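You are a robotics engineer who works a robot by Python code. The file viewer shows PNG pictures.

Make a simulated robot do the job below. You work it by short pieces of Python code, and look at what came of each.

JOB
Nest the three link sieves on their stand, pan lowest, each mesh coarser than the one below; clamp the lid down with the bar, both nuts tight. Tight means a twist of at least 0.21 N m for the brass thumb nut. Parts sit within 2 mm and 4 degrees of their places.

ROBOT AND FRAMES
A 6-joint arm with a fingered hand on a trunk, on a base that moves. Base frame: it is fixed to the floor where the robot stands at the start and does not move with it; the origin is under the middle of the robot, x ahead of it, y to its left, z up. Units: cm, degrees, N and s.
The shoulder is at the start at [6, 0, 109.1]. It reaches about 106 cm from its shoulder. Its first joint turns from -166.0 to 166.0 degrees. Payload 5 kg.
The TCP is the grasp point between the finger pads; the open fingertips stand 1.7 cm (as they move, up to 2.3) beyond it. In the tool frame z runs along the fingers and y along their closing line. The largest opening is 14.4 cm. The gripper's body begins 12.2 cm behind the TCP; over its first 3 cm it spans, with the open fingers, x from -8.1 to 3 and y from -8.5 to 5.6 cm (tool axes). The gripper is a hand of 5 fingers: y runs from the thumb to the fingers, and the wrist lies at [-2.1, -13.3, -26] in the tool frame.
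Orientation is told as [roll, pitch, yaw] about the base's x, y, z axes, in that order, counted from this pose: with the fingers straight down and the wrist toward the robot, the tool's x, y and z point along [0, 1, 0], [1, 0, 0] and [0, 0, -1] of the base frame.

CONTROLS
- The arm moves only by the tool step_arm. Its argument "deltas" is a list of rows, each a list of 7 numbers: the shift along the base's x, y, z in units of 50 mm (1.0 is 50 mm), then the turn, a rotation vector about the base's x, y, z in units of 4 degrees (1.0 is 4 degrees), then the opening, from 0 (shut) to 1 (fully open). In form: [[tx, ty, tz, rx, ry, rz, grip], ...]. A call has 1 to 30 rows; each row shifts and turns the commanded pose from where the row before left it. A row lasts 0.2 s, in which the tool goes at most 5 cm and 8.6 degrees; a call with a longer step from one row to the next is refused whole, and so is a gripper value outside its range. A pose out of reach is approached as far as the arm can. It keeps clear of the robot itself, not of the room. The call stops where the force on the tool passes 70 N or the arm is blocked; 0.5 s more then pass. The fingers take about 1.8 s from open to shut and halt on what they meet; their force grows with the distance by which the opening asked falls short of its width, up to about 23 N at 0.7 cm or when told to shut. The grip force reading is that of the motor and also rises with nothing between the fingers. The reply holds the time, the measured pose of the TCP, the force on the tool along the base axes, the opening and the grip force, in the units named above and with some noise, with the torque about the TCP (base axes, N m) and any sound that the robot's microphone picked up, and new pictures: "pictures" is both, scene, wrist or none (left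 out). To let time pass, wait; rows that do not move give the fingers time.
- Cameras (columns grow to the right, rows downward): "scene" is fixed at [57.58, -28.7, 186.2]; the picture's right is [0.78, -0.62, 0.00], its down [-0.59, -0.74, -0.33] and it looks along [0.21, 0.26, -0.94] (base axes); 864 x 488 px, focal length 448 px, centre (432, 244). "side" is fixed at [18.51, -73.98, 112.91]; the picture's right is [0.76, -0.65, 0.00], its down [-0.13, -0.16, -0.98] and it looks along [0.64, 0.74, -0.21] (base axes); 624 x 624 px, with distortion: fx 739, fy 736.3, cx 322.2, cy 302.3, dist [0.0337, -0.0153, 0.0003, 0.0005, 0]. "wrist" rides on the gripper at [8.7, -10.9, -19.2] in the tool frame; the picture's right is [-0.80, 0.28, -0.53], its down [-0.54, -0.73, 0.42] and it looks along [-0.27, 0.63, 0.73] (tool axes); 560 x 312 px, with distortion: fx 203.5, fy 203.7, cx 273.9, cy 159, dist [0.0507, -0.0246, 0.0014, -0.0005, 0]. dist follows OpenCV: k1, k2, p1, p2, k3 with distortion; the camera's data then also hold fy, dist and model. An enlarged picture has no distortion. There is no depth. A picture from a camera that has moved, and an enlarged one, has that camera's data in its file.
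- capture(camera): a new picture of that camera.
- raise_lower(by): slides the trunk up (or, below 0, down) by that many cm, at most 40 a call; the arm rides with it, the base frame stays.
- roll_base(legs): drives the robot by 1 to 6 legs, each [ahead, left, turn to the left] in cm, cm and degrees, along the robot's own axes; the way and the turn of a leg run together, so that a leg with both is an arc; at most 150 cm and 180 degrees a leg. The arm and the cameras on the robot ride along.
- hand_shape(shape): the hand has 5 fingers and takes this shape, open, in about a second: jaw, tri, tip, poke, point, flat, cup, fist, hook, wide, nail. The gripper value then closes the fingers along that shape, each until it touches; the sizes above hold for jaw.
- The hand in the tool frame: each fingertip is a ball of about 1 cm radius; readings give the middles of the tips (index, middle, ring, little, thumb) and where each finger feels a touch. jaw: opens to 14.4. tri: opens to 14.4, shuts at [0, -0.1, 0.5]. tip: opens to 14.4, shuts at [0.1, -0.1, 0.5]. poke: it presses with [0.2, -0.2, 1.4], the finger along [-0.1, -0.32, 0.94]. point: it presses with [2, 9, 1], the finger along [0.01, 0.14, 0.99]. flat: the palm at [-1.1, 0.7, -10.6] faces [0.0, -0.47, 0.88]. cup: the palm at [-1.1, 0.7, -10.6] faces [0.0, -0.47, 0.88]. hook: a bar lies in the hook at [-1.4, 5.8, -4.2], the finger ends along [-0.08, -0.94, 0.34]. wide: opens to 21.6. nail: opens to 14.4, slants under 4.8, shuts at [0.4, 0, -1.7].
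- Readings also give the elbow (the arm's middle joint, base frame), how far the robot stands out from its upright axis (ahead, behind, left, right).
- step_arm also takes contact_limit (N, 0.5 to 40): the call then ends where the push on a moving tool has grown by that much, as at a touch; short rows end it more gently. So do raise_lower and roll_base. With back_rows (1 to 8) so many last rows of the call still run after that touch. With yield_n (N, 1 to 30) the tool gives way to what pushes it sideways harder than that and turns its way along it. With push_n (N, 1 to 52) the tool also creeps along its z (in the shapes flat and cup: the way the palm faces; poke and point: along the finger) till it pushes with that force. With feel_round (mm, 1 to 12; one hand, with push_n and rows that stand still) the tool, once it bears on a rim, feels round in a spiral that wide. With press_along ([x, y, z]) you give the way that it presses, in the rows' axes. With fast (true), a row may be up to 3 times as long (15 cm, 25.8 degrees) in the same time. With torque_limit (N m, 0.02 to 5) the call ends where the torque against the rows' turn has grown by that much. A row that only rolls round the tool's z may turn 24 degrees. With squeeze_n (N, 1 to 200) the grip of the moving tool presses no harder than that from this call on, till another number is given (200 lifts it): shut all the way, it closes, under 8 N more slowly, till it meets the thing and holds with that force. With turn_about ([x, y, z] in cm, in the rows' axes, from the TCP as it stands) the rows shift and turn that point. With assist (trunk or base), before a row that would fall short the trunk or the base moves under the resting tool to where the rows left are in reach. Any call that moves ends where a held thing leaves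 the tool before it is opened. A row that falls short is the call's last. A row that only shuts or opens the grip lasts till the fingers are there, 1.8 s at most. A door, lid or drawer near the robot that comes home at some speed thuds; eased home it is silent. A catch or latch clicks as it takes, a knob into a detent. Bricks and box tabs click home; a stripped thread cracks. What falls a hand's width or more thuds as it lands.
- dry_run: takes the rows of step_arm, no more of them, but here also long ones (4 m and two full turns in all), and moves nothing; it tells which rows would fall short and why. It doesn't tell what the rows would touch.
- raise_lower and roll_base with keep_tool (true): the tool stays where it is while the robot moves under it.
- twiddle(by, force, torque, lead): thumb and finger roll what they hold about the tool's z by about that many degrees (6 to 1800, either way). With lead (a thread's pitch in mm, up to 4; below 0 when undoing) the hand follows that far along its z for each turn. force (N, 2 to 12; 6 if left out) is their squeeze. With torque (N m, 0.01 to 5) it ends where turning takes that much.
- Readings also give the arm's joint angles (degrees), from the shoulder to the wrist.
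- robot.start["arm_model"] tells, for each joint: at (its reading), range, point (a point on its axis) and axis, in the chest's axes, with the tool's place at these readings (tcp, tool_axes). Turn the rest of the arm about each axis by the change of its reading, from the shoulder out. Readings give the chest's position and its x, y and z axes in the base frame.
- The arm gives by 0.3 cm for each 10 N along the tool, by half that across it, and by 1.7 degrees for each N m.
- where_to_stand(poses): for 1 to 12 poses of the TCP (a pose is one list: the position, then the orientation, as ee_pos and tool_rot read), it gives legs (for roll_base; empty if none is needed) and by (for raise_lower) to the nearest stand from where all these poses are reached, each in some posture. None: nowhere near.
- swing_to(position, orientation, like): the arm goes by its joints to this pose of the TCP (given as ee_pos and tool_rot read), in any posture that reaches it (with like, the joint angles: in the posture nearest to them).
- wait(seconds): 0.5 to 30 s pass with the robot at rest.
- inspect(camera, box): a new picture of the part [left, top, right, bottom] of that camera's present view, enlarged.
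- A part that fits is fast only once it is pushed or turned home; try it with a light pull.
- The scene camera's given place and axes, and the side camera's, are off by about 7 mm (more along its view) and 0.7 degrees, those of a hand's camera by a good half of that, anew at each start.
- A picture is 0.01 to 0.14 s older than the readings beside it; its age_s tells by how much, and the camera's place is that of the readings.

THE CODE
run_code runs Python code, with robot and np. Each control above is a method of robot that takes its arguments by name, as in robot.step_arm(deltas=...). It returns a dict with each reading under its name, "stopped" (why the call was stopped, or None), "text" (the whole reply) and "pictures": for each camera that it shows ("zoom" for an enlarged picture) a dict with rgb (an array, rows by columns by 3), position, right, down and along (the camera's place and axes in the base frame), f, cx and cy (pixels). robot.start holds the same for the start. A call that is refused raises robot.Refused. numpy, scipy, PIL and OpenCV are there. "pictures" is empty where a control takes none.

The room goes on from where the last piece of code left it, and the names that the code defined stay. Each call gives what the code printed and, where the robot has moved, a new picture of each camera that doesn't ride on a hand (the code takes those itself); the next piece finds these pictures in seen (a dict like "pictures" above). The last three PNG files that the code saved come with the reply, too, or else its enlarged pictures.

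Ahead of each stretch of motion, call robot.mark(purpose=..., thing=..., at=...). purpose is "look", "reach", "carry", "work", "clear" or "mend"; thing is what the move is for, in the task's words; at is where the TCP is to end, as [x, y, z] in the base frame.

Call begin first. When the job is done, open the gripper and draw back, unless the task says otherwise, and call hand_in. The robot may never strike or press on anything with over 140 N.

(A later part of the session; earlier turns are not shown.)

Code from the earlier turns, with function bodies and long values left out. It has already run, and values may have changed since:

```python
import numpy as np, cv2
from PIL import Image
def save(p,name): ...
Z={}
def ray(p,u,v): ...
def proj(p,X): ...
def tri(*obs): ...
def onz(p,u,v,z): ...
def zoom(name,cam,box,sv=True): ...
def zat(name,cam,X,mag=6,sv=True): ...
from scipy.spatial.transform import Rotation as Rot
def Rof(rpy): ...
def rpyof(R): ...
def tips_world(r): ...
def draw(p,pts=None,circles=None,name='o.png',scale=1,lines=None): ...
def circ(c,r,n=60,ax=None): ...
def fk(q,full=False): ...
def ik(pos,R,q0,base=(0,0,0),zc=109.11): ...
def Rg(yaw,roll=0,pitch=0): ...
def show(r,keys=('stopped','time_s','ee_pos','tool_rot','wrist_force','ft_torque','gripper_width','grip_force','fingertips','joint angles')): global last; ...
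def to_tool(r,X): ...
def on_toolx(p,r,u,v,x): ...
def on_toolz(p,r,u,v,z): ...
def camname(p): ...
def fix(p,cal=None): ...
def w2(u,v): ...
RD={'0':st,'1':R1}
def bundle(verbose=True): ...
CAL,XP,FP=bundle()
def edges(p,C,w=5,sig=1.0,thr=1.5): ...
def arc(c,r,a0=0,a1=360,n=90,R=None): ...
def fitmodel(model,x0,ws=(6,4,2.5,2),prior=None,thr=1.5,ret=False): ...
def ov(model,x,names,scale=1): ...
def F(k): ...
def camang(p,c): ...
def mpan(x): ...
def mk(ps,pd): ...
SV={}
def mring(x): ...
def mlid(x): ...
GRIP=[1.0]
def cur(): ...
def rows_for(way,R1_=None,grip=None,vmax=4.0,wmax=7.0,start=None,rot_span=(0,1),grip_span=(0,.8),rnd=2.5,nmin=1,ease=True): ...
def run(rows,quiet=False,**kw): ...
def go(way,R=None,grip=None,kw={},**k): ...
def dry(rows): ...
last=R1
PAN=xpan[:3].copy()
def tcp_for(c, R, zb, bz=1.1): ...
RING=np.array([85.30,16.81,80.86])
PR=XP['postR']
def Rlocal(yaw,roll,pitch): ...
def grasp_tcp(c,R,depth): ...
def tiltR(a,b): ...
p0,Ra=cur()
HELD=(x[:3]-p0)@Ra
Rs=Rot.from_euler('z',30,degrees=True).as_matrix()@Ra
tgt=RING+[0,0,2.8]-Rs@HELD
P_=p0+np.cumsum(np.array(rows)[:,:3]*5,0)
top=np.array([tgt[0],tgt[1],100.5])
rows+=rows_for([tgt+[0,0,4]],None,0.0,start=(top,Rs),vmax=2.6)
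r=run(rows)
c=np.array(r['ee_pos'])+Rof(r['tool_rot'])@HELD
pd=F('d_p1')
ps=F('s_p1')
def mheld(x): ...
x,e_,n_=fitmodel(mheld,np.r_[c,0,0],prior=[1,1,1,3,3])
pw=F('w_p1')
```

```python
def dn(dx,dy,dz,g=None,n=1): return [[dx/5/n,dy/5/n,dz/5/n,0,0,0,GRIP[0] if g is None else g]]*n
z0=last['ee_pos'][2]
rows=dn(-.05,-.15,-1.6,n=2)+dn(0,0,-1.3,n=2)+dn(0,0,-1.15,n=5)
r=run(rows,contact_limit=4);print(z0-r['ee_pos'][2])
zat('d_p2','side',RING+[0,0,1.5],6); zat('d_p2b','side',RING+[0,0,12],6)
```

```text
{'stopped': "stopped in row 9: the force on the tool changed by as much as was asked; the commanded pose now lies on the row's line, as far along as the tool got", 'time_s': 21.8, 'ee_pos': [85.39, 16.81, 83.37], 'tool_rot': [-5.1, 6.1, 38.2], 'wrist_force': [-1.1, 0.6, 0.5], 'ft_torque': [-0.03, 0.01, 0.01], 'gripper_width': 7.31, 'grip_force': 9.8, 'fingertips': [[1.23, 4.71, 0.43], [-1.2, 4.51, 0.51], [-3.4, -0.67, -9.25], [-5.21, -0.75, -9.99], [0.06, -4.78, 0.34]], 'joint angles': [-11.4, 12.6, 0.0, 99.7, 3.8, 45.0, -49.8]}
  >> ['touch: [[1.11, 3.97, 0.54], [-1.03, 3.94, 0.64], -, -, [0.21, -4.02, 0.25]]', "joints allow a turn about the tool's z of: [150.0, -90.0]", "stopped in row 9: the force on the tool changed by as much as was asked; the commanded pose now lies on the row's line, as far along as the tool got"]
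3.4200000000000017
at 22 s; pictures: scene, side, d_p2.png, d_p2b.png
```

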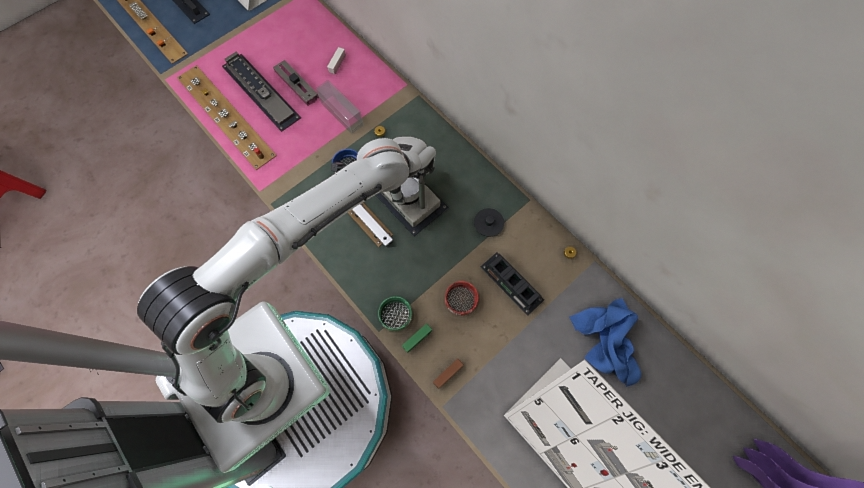

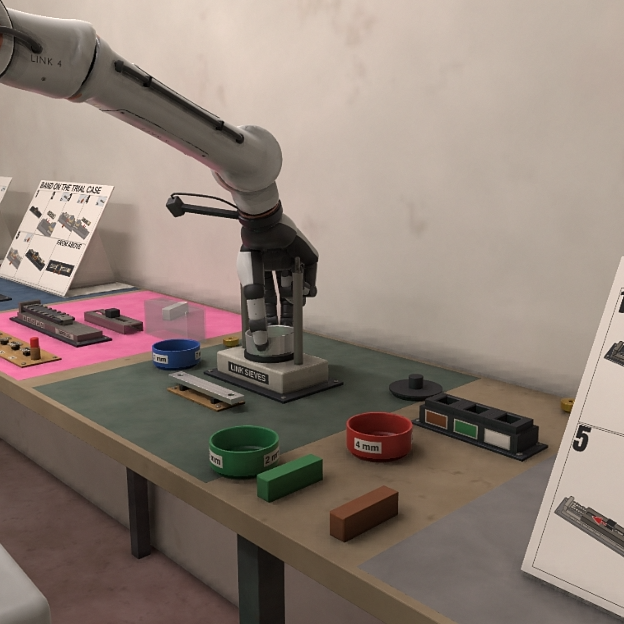

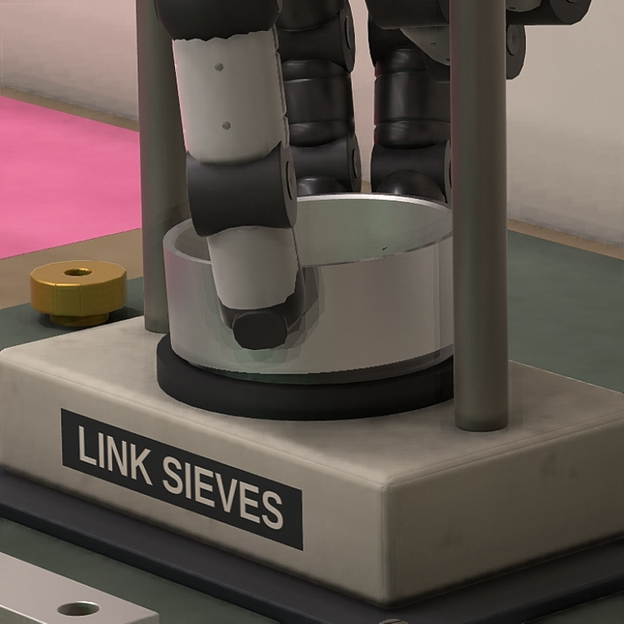

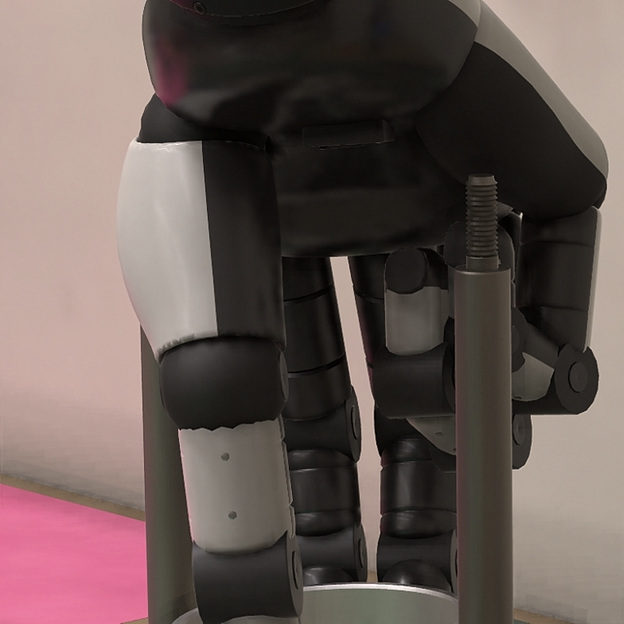

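```python
zat('s_p2','scene',RING+[0,0,3],6,False)
pd=F('d_p2');ps=F('s_p2')
c=np.array(r['ee_pos'])+Rof(r['tool_rot'])@HELD+[-.07,.12,.1]
x,e_,n_=fitmodel(mheld,np.r_[c,0,0],prior=[1,1,1,3,3]);print(x,e_,n_,c,RING)
print('skirt centre',x[:3]-tiltR(x[3],x[4])@[0,0,3.3])
ov(mheld,x,['o1.png','o2.png'])
```

```text
[85.26 16.89 84.01 -2.3  -1.66] 0.26 235 [85.46 16.76 84.09] [85.3  16.81 80.86]
skirt centre [85.36 16.76 80.72]
at 22 s; pictures: o1.png, o2.png
```

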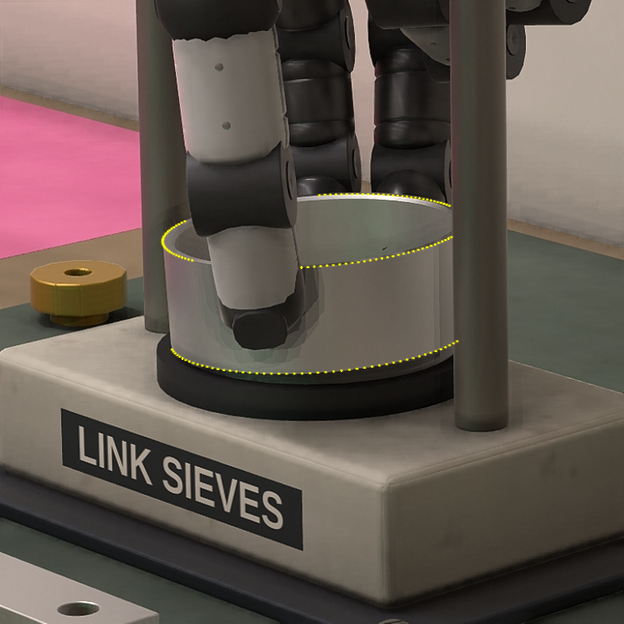

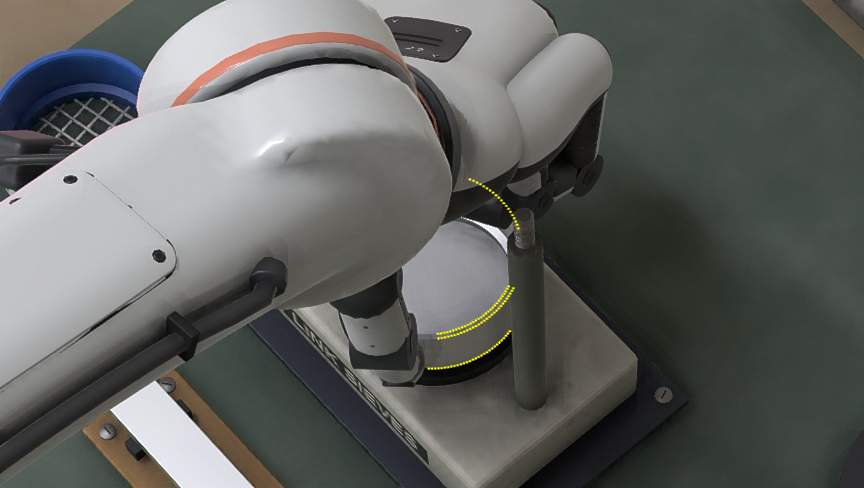

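```python
rows=dn(-.11,.13,0,n=1)+dn(0,0,0)+dn(0,0,-.45,n=3)
r=run(rows,contact_limit=4)
zat('d_p3','side',RING+[0,0,1.5],6,False); zat('s_p3','scene',RING+[0,0,3],6,False)
pd=F('d_p3');ps=F('s_p3')
x,e_,n_=fitmodel(mheld,np.r_[RING+[0,0,2.9],-1,-.7],prior=[1,1,1,3,3]);print(x,e_,n_)
print('skirt centre',x[:3]-tiltR(x[3],x[4])@[0,0,3.3])
ov(mheld,x,['o1.png'])
```

```text
{'stopped': None, 'time_s': 23.2, 'ee_pos': [85.21, 16.82, 82.98], 'tool_rot': [-5.0, 5.9, 38.2], 'wrist_force': [0.0, -0.5, 2.4], 'ft_torque': [0.06, -0.05, -0.03], 'gripper_width': 7.29, 'grip_force': 9.6, 'fingertips': [[1.2, 4.62, 0.64], [-1.16, 4.65, 0.53], [-3.49, -0.61, -9.32], [-5.21, -0.75, -9.99], [-0.04, -4.78, 0.43]], 'joint angles': [-11.4, 12.6, 0.0, 100.3, 4.4, 44.2, -49.9]}
  >> ['touch: [[1.21, 3.86, 0.62], [-0.92, 3.91, 0.64], -, -, [0.15, -3.92, 0.3]]', "joints allow a turn about the tool's z of: [150.0, -90.0]"]
[85.28 16.9  83.67 -0.2   0.5 ] 0.26 235
skirt centre [85.26 16.89 80.37]
at 23 s; pictures: scene, side, o1.png
```

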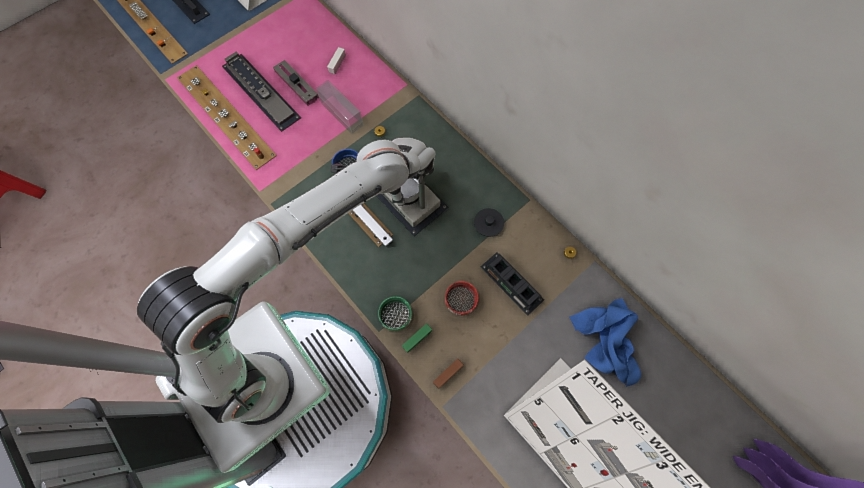

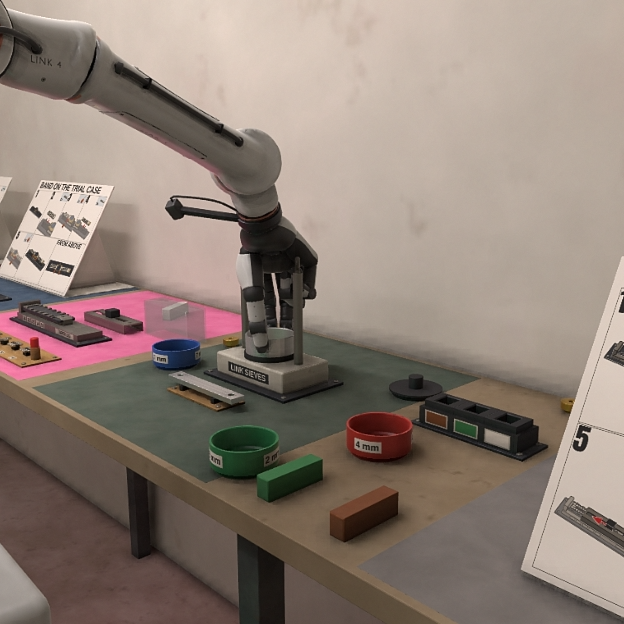

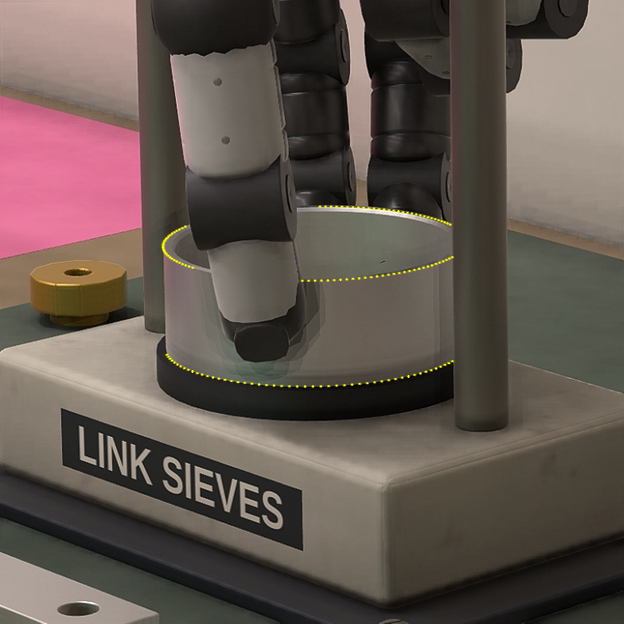

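```python
p0,Ra=cur()
robot.mark(purpose='clear',thing='pan',at=(p0+[0,0,17]).round(2).tolist())
r=run([[0,0,0,0,0,0,.68]],squeeze_n=10)
top=p0+[0,0,16.8]
r=run(rows_for([top],None,.68,vmax=3.5,start=(p0,Ra)))
G=SV['green'][:3];Rgr=Rof([0,0,20]);tp=grasp_tcp(G,Rgr,1.0);print(tp)
robot.mark(purpose='reach',thing='green 2 mm sieve',at=tp.round(2).tolist())
p0,Ra=cur()
rows=rows_for([p0+[-7,-6,0.3],tp+[1,1,10],tp+[0,0,3.2]],Rgr,.70,rnd=4,rot_span=(.1,.8));dry(rows)
r=run(rows);RD['5']=r
T=tips_world(r)
p=fix(zoom('w_t5','wrist',[170,130,340,290],False)); draw(p,T[[0,1,4]],[circ(G,4)],'o3.png',2)
zat('d_p4','side',RING+[0,0,1.5],6); zat('s_p4','scene',RING+[0,0,3],6)
```

```text
{'stopped': None, 'time_s': 24.9, 'ee_pos': [85.28, 16.88, 82.96], 'tool_rot': [-5.0, 6.1, 38.1], 'wrist_force': [0.8, 0.0, 0.2], 'ft_torque': [0.0, -0.03, -0.01], 'gripper_width': 9.66, 'grip_force': 0.1, 'fingertips': [[1.29, 5.93, 0.64], [-1.19, 5.79, 0.49], [-3.5, -0.9, -8.0], [-5.24, -1.12, -8.88], [0.01, -5.97, 0.3]], 'joint angles': [-11.5, 12.8, 0.0, 100.2, 4.2, 44.3, -49.8]}
  >> ['mean force: [-0.03, -0.16, 0.85]', "joints allow a turn about the tool's z of: [150.0, -90.0]"]
{'stopped': None, 'time_s': 26.8, 'ee_pos': [85.24, 17.0, 99.57], 'tool_rot': [-5.0, 6.1, 38.1], 'wrist_force': [-0.2, -0.3, -0.5], 'ft_torque': [-0.01, 0.02, -0.03], 'gripper_width': 9.67, 'grip_force': 0.0, 'fingertips': [[1.29, 5.93, 0.64], [-1.17, 5.9, 0.48], [-3.5, -0.96, -7.88], [-5.12, -1.26, -8.85], [0.01, -5.97, 0.3]], 'joint angles': [-11.5, 9.7, 0.0, 80.5, -8.5, 70.8, -51.0]}
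  >> ["joints allow a turn about the tool's z of: [120.0, -70.0]"]
[63.53 -7.18 79.  ]
every row is in reach
fingertips at the last pose, as now bent (base frame): [[68.5, -4.0, 81.6], [69.4, -6.4, 81.7], [63.7, -10.9, 90.1], [64.1, -12.5, 91.0], [57.8, -9.4, 81.8]]
{'stopped': None, 'time_s': 30.2, 'ee_pos': [63.49, -7.16, 82.43], 'tool_rot': [0.0, -0.1, 19.9], 'wrist_force': [0.5, -0.2, 0.0], 'ft_torque': [0.0, 0.0, 0.01], 'gripper_width': 9.85, 'grip_force': 0.1, 'fingertips': [[1.33, 6.06, 0.64], [-1.2, 5.98, 0.49], [-3.5, -0.96, -7.88], [-5.12, -1.26, -8.85], [0.03, -6.06, 0.47]], 'joint angles': [29.7, -22.8, 0.0, 139.4, 26.8, 52.3, -88.0]}
  >> ["joints allow a turn about the tool's z of: [10.0, -80.0]"]
at 30 s; pictures: scene, side, o3.png, d_p4.png, s_p4.png
```

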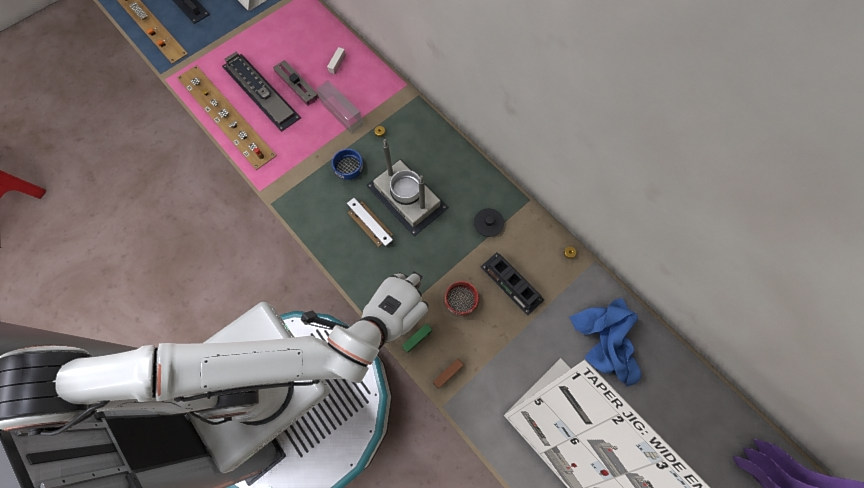

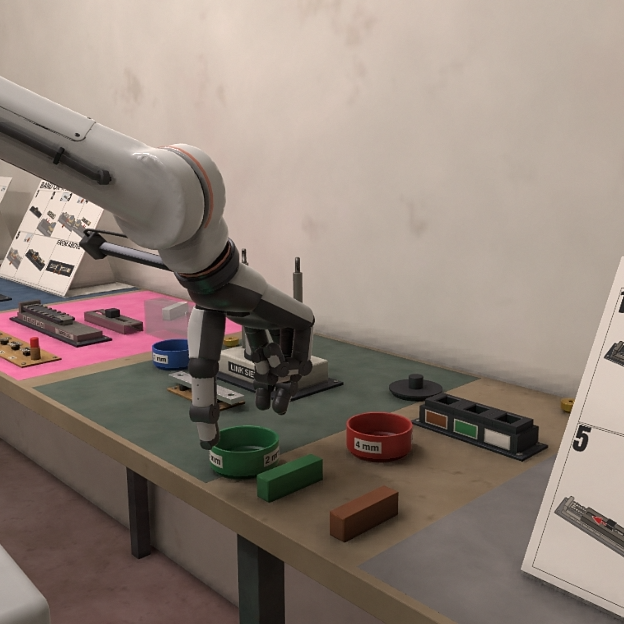

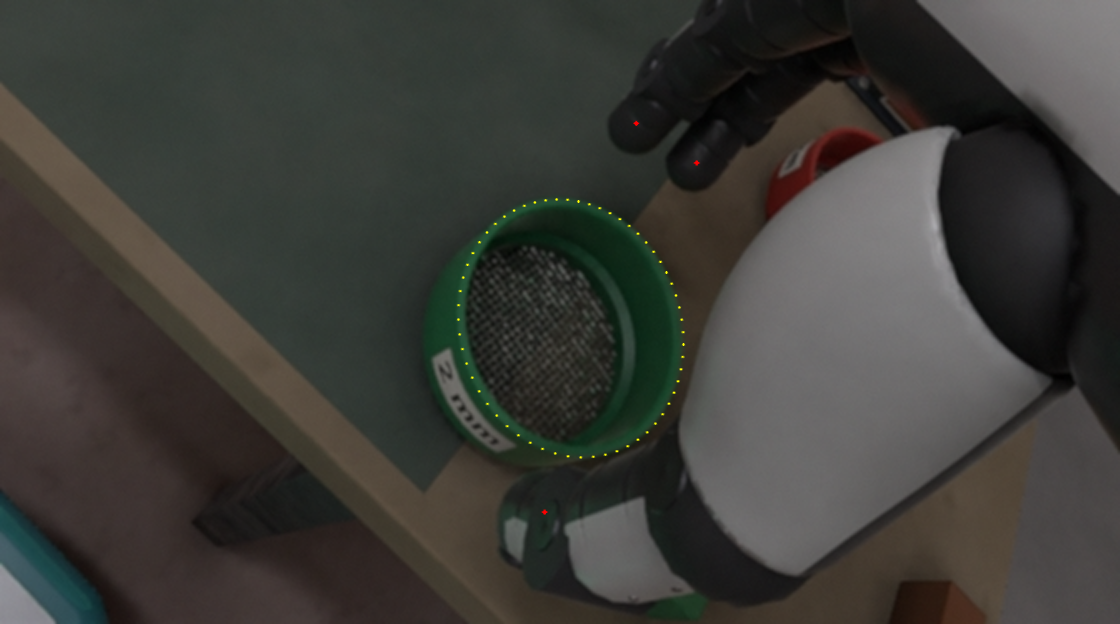

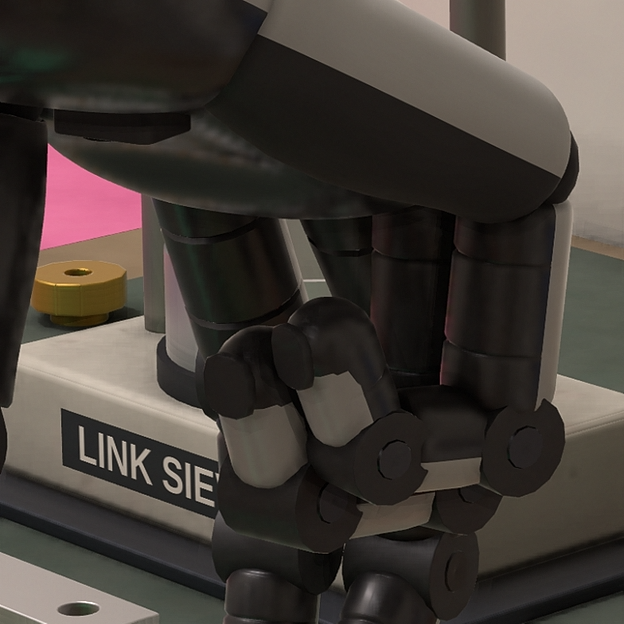

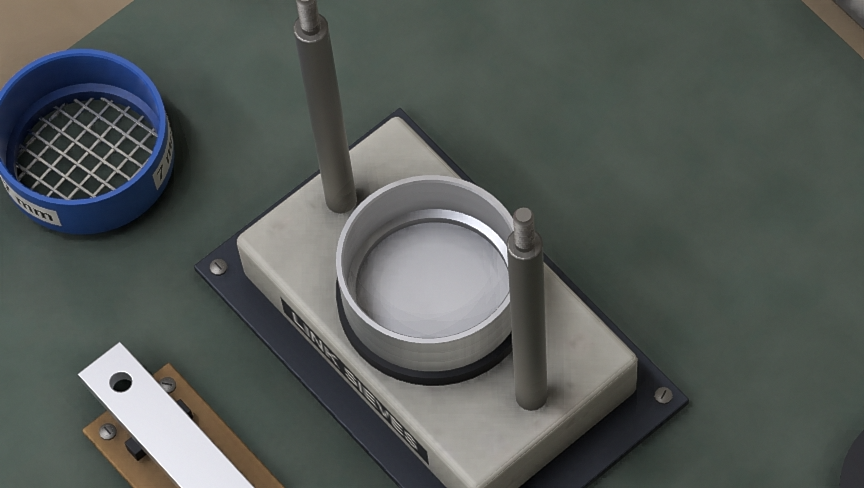

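```python
ps=F('s_p4')
def rimfit(ps,z,c0):
    m=lambda x:[(ps,arc([x[0],x[1],z],4.0,-20,270,100)),(ps,arc([x[0],x[1],z],3.78,-20,270,100))]
    x,e_,n_=fitmodel(m,c0[:2],ws=(3,2,2));return np.r_[x,z],e_
SEAT,e_=rimfit(ps,83.66,RING);print('pan rim',SEAT,e_)
r=go([tp],Rgr,vmax=1.0,kw=dict(contact_limit=6))
assert not r['stopped']
r=run([[0,0,0,0,0,0,0.0]]*2,squeeze_n=10)
assert 7.0<r['gripper_width']<7.9
p0,Ra=cur()
pw=fix(zoom('w_g2','wrist',[200,130,360,280],False));pd=fix(zat('d_g2','side',G,5,False))
def mg(x):
    c=np.r_[x[:2],G[2]];a=camang(pd,c)
    return [(pd,arc(c,4.0,a-25,a+120,60)),(pd,arc(c-[0,0,2.8],4.0,a-70,a+30,50))]
x,e_,n_=fitmodel(mg,G[:2],prior=[.1,.1],ws=(6,4,2));print(x,e_,G)
HELD=(np.r_[x,G[2]]-p0)@Ra;print(HELD)
Rs=Rof([0,0,40]);tgt=np.r_[(SEAT[:2]+RING[:2])/2,SEAT[2]+2.8]-Rs@HELD;print(tgt)
robot.mark(purpose='carry',thing='green 2 mm sieve',at=tgt.round(2).tolist())
top=np.array([tgt[0],tgt[1],100.5])
u=(p0-top)[:2];u=np.r_[u/np.linalg.norm(u),0]
rows=rows_for([p0+[0,0,5],top+u*13+[0,0,1.8],top+u*1+[0,0,1.8],top],Rs,0.0,rot_span=(.15,.85),rnd=4,vmax=4.2)
rows+=rows_for([tgt+[0,0,1.6]],None,0.0,start=(top,Rs),vmax=2.6)
dry(rows)
r=run(rows)
def held_fit(tag,c,tilt=(0,0),show_=True):
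    global pd,ps
    pd=fix(zat('d_'+tag,'side',c+[0,0,-2],6,False));ps=fix(zat('s_'+tag,'scene',c,6,False))
    x,e_,n_=fitmodel(mheld,np.r_[c,tilt],prior=[1,1,1,3,3]);print('fit',x,e_,n_,'pred',c)
    print('skirt centre',x[:3]-tiltR(x[3],x[4])@[0,0,3.3])
    if show_: ov(mheld,x,['o1.png','o2.png'])
    return x
c=np.array(r['ee_pos'])+Rof(r['tool_rot'])@HELD
x=held_fit('q1',c)
```

```text
pan rim [85.3  16.89 83.66] 0.26
{'stopped': None, 'time_s': 32.2, 'ee_pos': [63.35, -7.37, 78.82], 'tool_rot': [0.1, -0.2, 19.9], 'wrist_force': [-0.3, -1.0, 0.5], 'ft_torque': [-0.01, -0.04, -0.01], 'gripper_width': 9.85, 'grip_force': 0.0, 'fingertips': [[1.33, 6.06, 0.64], [-1.2, 5.98, 0.49], [-3.5, -0.96, -7.88], [-5.12, -1.26, -8.85], [0.03, -6.06, 0.47]], 'joint angles': [29.9, -19.7, 0.0, 142.6, 32.9, 47.1, -92.9]}
  >> ["joints allow a turn about the tool's z of: [20.0, -80.0]"]
{'stopped': None, 'time_s': 34.1, 'ee_pos': [63.34, -7.37, 78.83], 'tool_rot': [0.0, -0.2, 19.9], 'wrist_force': [0.4, -0.2, 0.7], 'ft_torque': [0.01, 0.02, 0.0], 'gripper_width': 7.18, 'grip_force': 10.3, 'fingertips': [[1.21, 4.62, 0.61], [-1.12, 4.56, 0.61], [-3.49, -0.93, -8.79], [-5.13, -1.03, -9.58], [-0.07, -4.79, 0.39]], 'joint angles': [29.8, -19.7, 0.0, 142.6, 32.9, 47.0, -92.9]}
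  >> ['mean force: [-0.07, 0.2, 0.16]', 'touch: [[1.21, 3.83, 0.63], [-1.01, 3.77, 0.62], -, -, [0.1, -3.83, 0.47]]', "joints allow a turn about the tool's z of: [20.0, -80.0]"]
[63.43 -7.3 ] 0.21 [63.5  -7.25 79.54]
[ 0.03  0.11 -0.71]
[85.24 16.75 85.75]
every row is in reach
fingertips at the last pose, as now bent (base frame): [[88.1, 20.7, 86.7], [89.7, 18.9, 86.7], [87.0, 13.6, 96.1], [88.0, 12.3, 96.9], [81.7, 13.7, 86.9]]
{'stopped': None, 'time_s': 39.2, 'ee_pos': [85.44, 16.8, 87.26], 'tool_rot': [0.2, 0.2, 40.2], 'wrist_force': [0.6, -0.2, -0.4], 'ft_torque': [-0.02, 0.02, 0.0], 'gripper_width': 7.18, 'grip_force': 10.2, 'fingertips': [[1.21, 4.62, 0.61], [-1.12, 4.56, 0.61], [-3.63, -0.58, -9.31], [-5.17, -0.85, -9.98], [0.01, -4.82, 0.43]], 'joint angles': [-7.1, 10.3, 0.0, 99.1, 16.1, 49.3, -62.4]}
  >> ['touch: [[1.09, 3.72, 0.63], [-0.96, 3.83, 0.61], -, -, [0.21, -3.93, 0.44]]', "joints allow a turn about the tool's z of: [160.0, -90.0]"]
fit [85.48 16.84 87.96  0.72  0.76] 0.24 180 pred [85.5  16.9  87.97]
skirt centre [85.44 16.88 84.66]
at 39 s; pictures: scene, side, o1.png, o2.png
```

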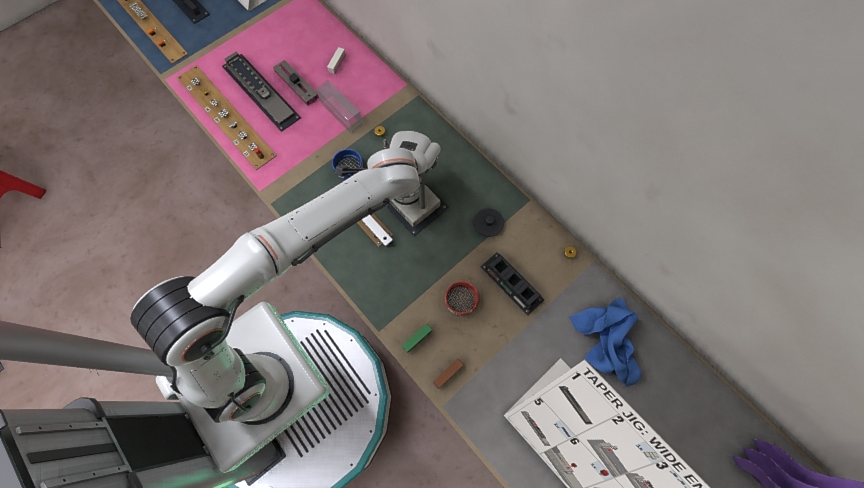

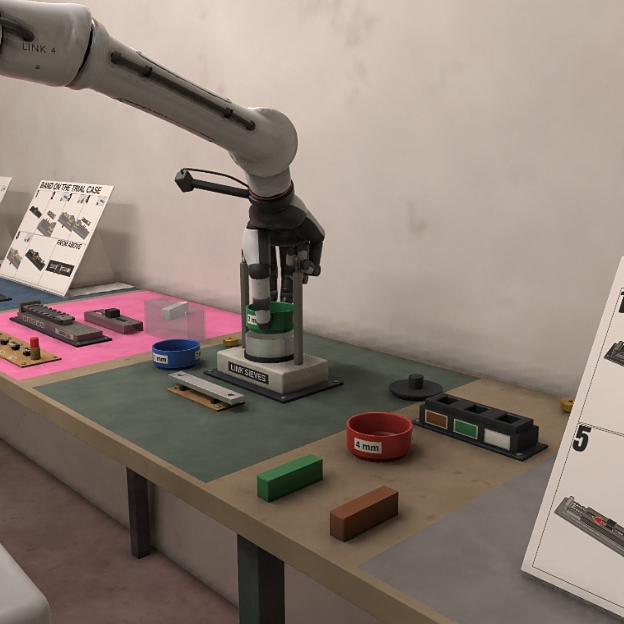

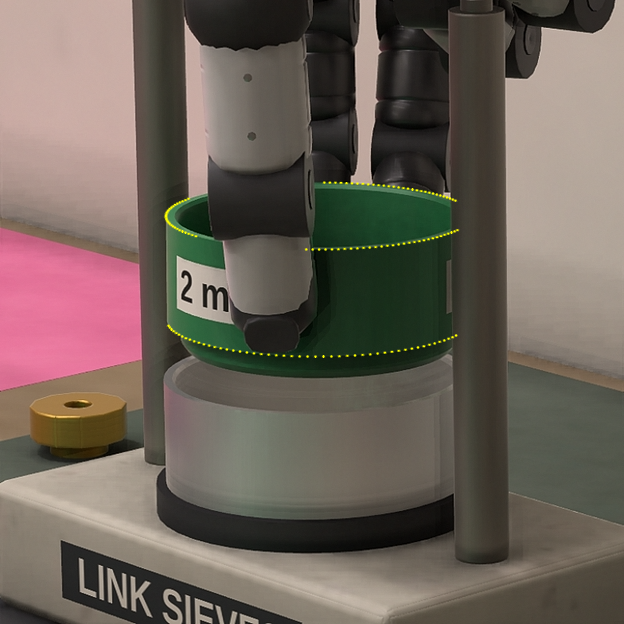

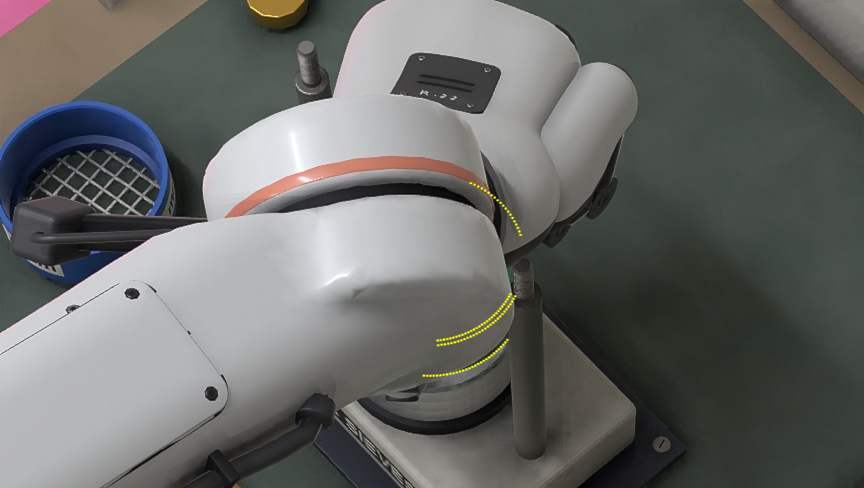

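```python
pw=fix(zoom('w_q1','wrist',[200,150,330,270],False))
a=camang(pw,c);print(a,pw['position'])
draw(pw,None,[circ(x[:3],4),circ(SEAT,4,40),circ(RING,4.3,40)],'o3.png',2)
save(pw,'o2.png')
```

```text
-178.87216357044977 [ 71.62  16.62 106.63]
at 39 s; pictures: o3.png, o2.png
```

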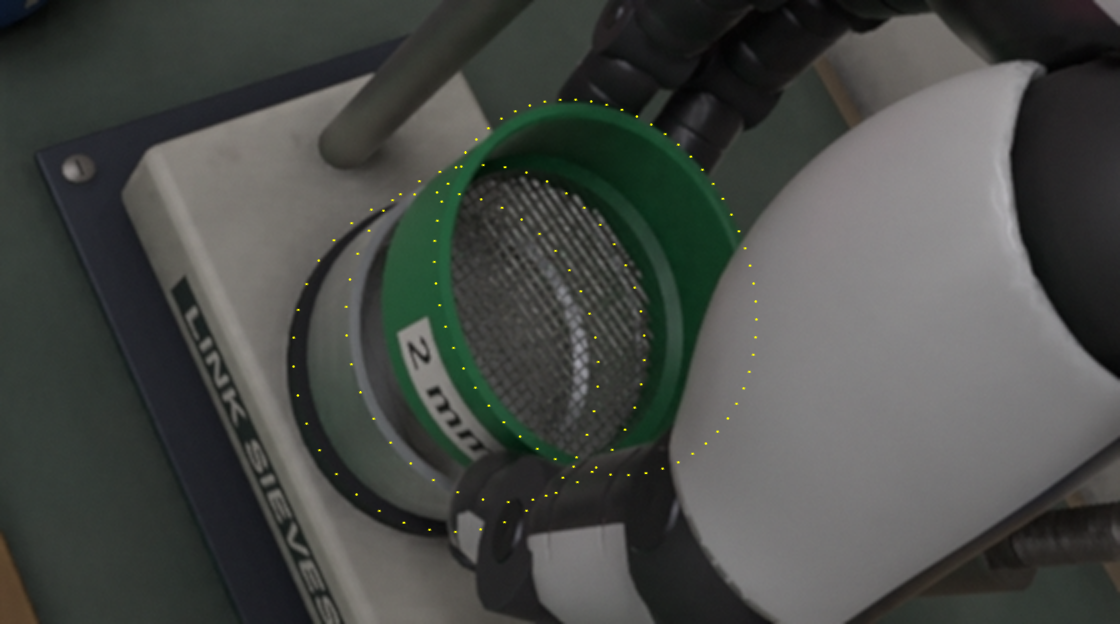

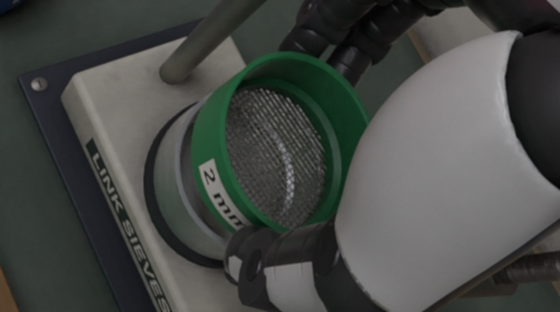

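```python
def shifted(p,d):
    if 'blur' not in p: edges(p,arc(RING,1,n=4))
    q=dict(p);q['position']=p['position']+d;return q
def joint_fit(pd,pw,c,SEAT,tilt=(0,0),show_=True,hw=2.8):
    def m(x):
        c=x[:3];a=camang(pd,c);R=tiltR(x[3],x[4]);w=shifted(pw,x[5:8])
        return [(pd,arc(c,4.0,a-5,a+60,30,R)),(pd,arc(c,4.0,a+120,a+175,30,R)),(pd,arc(c,4.0,a+240,a+305,30,R)),(pd,arc(c-R@[0,0,hw],4.0,a-80,a+60,50,R)),
                (w,arc(c,4.0,5,115,50,R)),(w,arc(c-R@[0,0,hw],4.0,120,205,40,R)),(w,arc(SEAT,4.0,125,212,40)),(w,arc(RING-[0,0,.8],4.3,125,220,40))]
    x,e_,n_=fitmodel(m,np.r_[c,tilt,0,0,0],prior=[.3,.3,.3,2,2,.08,.08,.03],ws=(4,2.5,2,2));print('fit',x,e_,n_,'pred',c)
    sk=x[:3]-tiltR(x[3],x[4])@[0,0,hw+.5];print('skirt',sk,'seat',SEAT,'need',SEAT+[0,0,-.5]-sk)
    if show_:
        M=m(x);draw(M[4][0],None,[C[:,0] for p,C in M[4:]],'o3.png',2);draw(pd,None,[C[:,0] for p,C in M[:4]],'o1.png')
    return x,SEAT+[0,0,-.5]-sk
x,need=joint_fit(pd,pw,c,SEAT)
```

```text
fit [85.49 16.85 87.95  0.72  0.75 -0.03  0.13 -0.01] 0.25 310 pred [85.5  16.9  87.97]
skirt [85.45 16.89 84.65] seat [85.3  16.89 83.66] need [-0.14 -0.   -1.49]
at 39 s; pictures: o3.png, o1.png
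```

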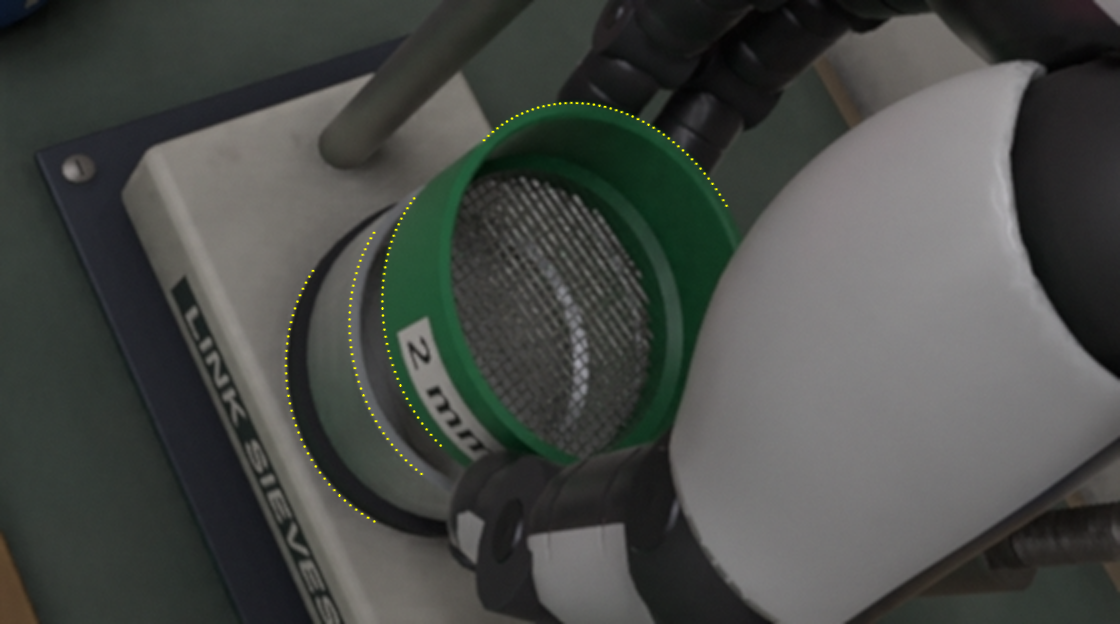

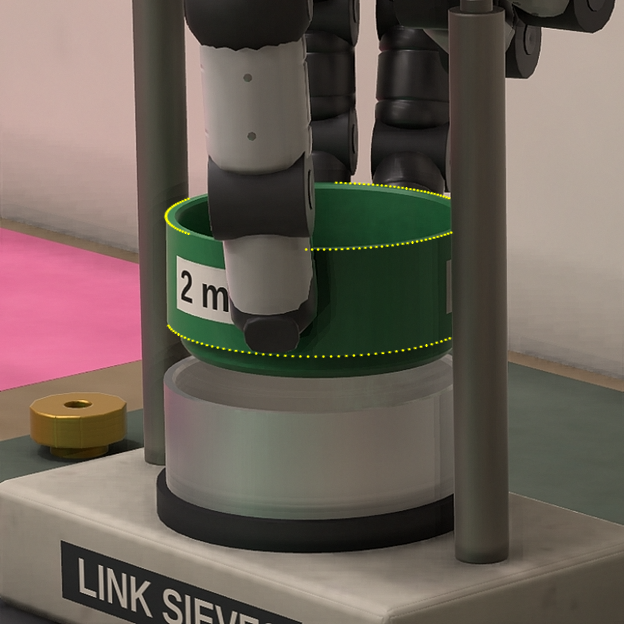

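```python
def seat(need,first=0.7,extra=0.12,lim=4):
    p0,Ra=cur();goal=p0+need
    r=run(dn(need[0],need[1],need[2]+first+.15,n=2),contact_limit=lim)
    if r['stopped']: return r
    d=goal-np.array(r['ee_pos']);print('left',d)
    r=run(dn(d[0],d[1],-.1)+dn(0,0,d[2]+.1-extra,n=4),contact_limit=lim)
    print('left',goal-np.array(r['ee_pos']))
    return r
r=seat(need+[0,-.03,0])
def check(tag,SEAT,hw=2.8):
    c=SEAT+[0,0,hw]
    pd=fix(zat('d_'+tag,'side',c+[0,0,-2],6,False));pw=fix(zoom('w_'+tag,'wrist',[200,150,330,270],False))
    def m(x):
        c=x[:3];a=camang(pd,c);R=tiltR(x[3],x[4])
        return [(pd,arc(c,4.0,a-5,a+60,30,R)),(pd,arc(c,4.0,a+120,a+175,30,R)),(pd,arc(c,4.0,a+240,a+305,30,R)),(pd,arc(c-R@[0,0,hw],4.0,a-80,a+60,50,R))]
    x,e_,n_=fitmodel(m,np.r_[c,0,0],prior=[.05,.05,.5,3,3]);print('check',x,e_,'want',c);save(pd,'o1.png')
    return x
x=check('q2',SEAT)
```

```text
{'stopped': None, 'time_s': 40.0, 'ee_pos': [85.29, 16.57, 86.62], 'tool_rot': [0.2, 0.2, 40.2], 'wrist_force': [0.5, 0.0, -1.6], 'ft_torque': [-0.02, 0.04, 0.0], 'gripper_width': 7.14, 'grip_force': 10.1, 'fingertips': [[1.21, 4.62, 0.61], [-1.12, 4.56, 0.61], [-3.63, -0.58, -9.31], [-5.17, -0.85, -9.98], [-0.01, -4.77, 0.4]], 'joint angles': [-7.1, 10.2, 0.0, 100.0, 16.8, 48.4, -62.8]}
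  >> ['touch: [[1.23, 3.75, 0.61], [-0.98, 3.78, 0.59], -, -, [0.15, -3.85, 0.45]]', "joints allow a turn about the tool's z of: [160.0, -90.0]"]
left [ 0.01  0.2  -0.85]
{'stopped': "stopped in row 5: the force on the tool changed by as much as was asked; the commanded pose now lies on the row's line, as far along as the tool got", 'time_s': 41.7, 'ee_pos': [85.36, 16.9, 86.03], 'tool_rot': [0.2, 0.2, 40.2], 'wrist_force': [0.7, -1.4, 0.7], 'ft_torque': [0.01, -0.02, -0.03], 'gripper_width': 7.16, 'grip_force': 9.6, 'fingertips': [[1.21, 4.62, 0.61], [-1.12, 4.56, 0.61], [-3.63, -0.58, -9.31], [-5.17, -0.85, -9.98], [-0.01, -4.77, 0.4]], 'joint angles': [-7.2, 10.4, 0.0, 100.5, 17.5, 47.5, -62.9]}
  >> ['touch: [[1.14, 3.82, 0.62], [-0.98, 3.83, 0.62], -, -, [0.16, -4.05, 0.35]]', "joints allow a turn about the tool's z of: [160.0, -90.0]", "stopped in row 5: the force on the tool changed by as much as was asked; the commanded pose now lies on the row's line, as far along as the tool got"]
left [-0.06 -0.13 -0.26]
check [85.25 16.9  86.56  0.3  -1.19] 0.23 want [85.3  16.89 86.46]
at 42 s; pictures: scene, side, o1.png
```

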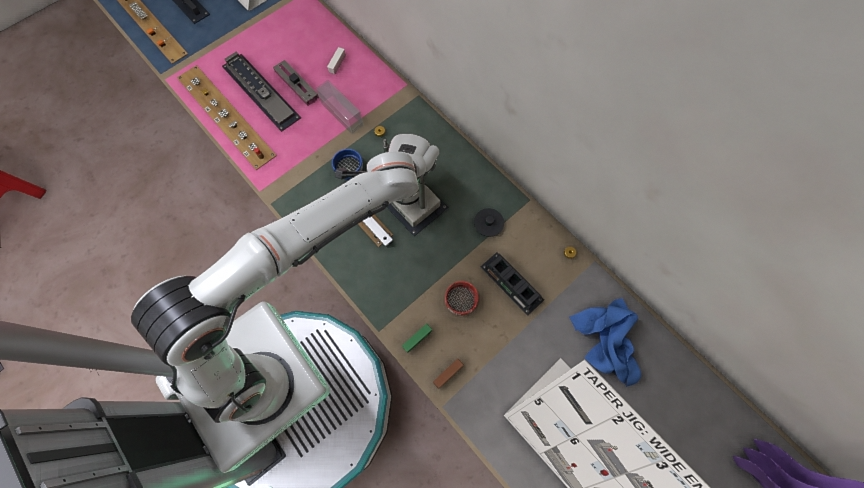

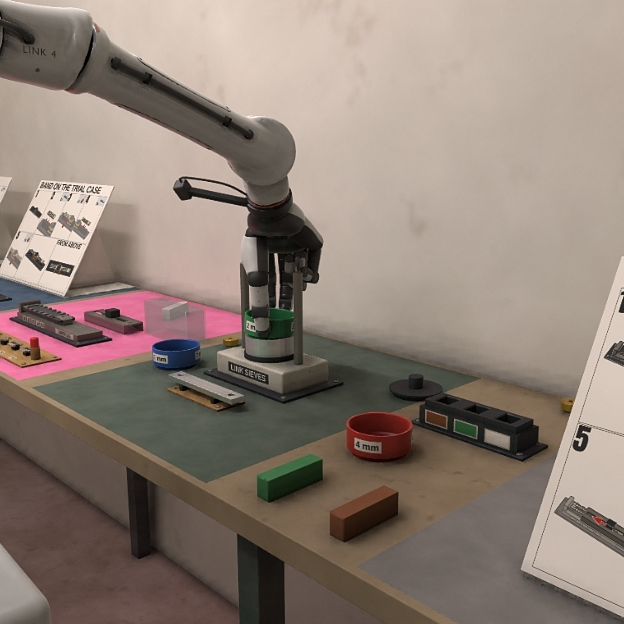

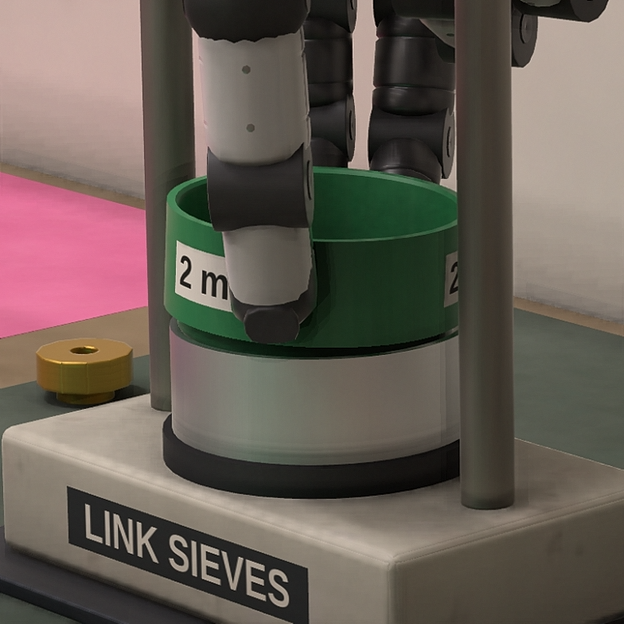

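```python
r=run(dn(-.02,-.12,-.03)+dn(0,0,-.33,n=3),contact_limit=5)
x=check('q3',SEAT)
```

```text
{'stopped': None, 'time_s': 42.7, 'ee_pos': [85.31, 16.72, 85.95], 'tool_rot': [0.1, 0.1, 40.0], 'wrist_force': [1.2, -1.6, 5.4], 'ft_torque': [-0.01, 0.05, -0.03], 'gripper_width': 7.16, 'grip_force': 10.4, 'fingertips': [[1.18, 4.59, 0.56], [-1.12, 4.56, 0.61], [-3.63, -0.58, -9.31], [-5.17, -0.85, -9.98], [-0.01, -4.77, 0.4]], 'joint angles': [-7.2, 10.5, 0.0, 100.7, 17.7, 47.2, -63.0]}
  >> ['touch: [[1.15, 3.77, 0.63], [-0.99, 3.81, 0.57], -, -, [0.02, -3.94, 0.47]]', "joints allow a turn about the tool's z of: [20.0, -90.0]"]
check [85.3  16.88 86.49 -1.    0.13] 0.49 want [85.3  16.89 86.46]
at 43 s; pictures: scene, side, o1.png
```

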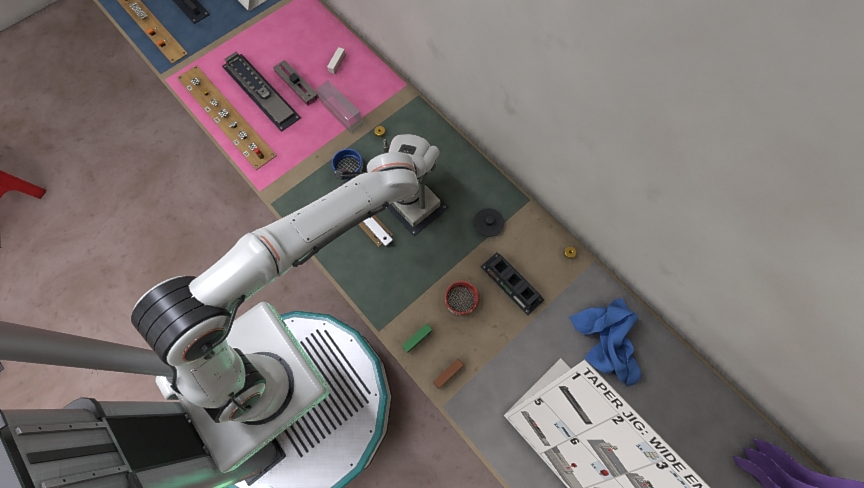

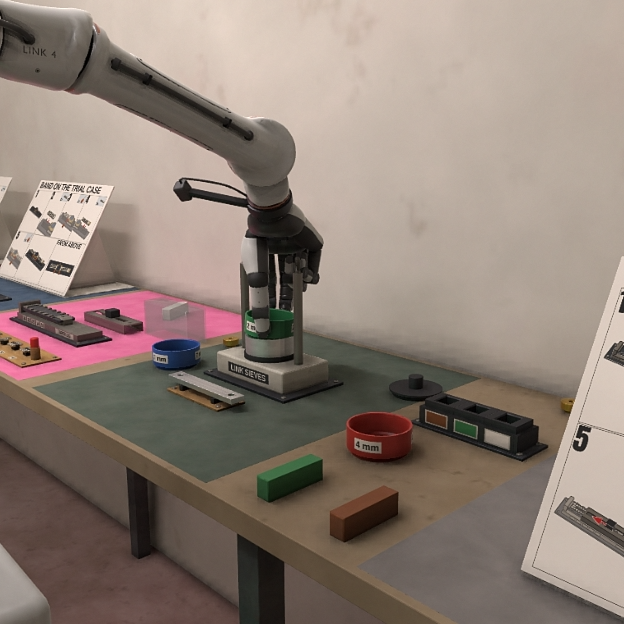

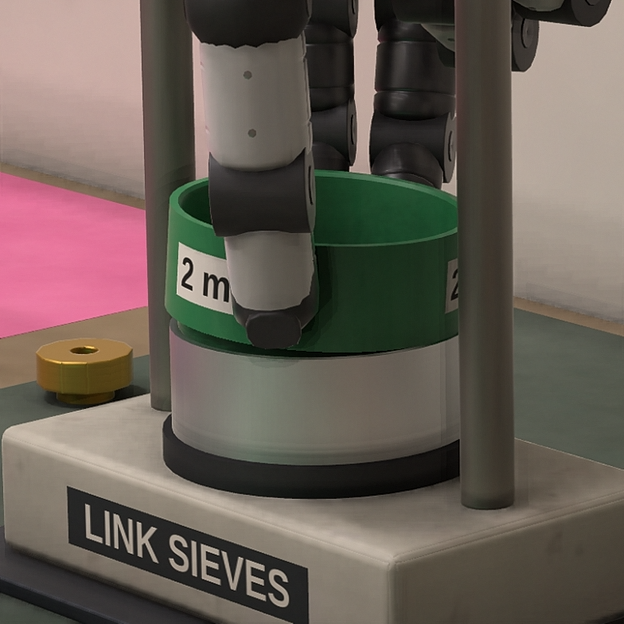

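```python
pd=F('d_q3');pw=F('w_q3')
x,need=joint_fit(pd,pw,SEAT+[0,0,2.95],SEAT,tilt=(1,1))
im=Image.fromarray(Z['d_q3']['rgb']).crop((140,270,500,420)).resize((1260,525),Image.BICUBIC);im=im.point(lambda v:int(255*(v/255)**.7));im.save('o2.png')
```

```text
fit [85.37 16.94 86.56  0.98 -0.24  0.01  0.01  0.  ] 0.29 267 pred [85.3  16.89 86.61]
skirt [85.39 16.99 83.26] seat [85.3  16.89 83.66] need [-0.08 -0.1  -0.1 ]
at 43 s; pictures: o3.png, o1.png, o2.png
```

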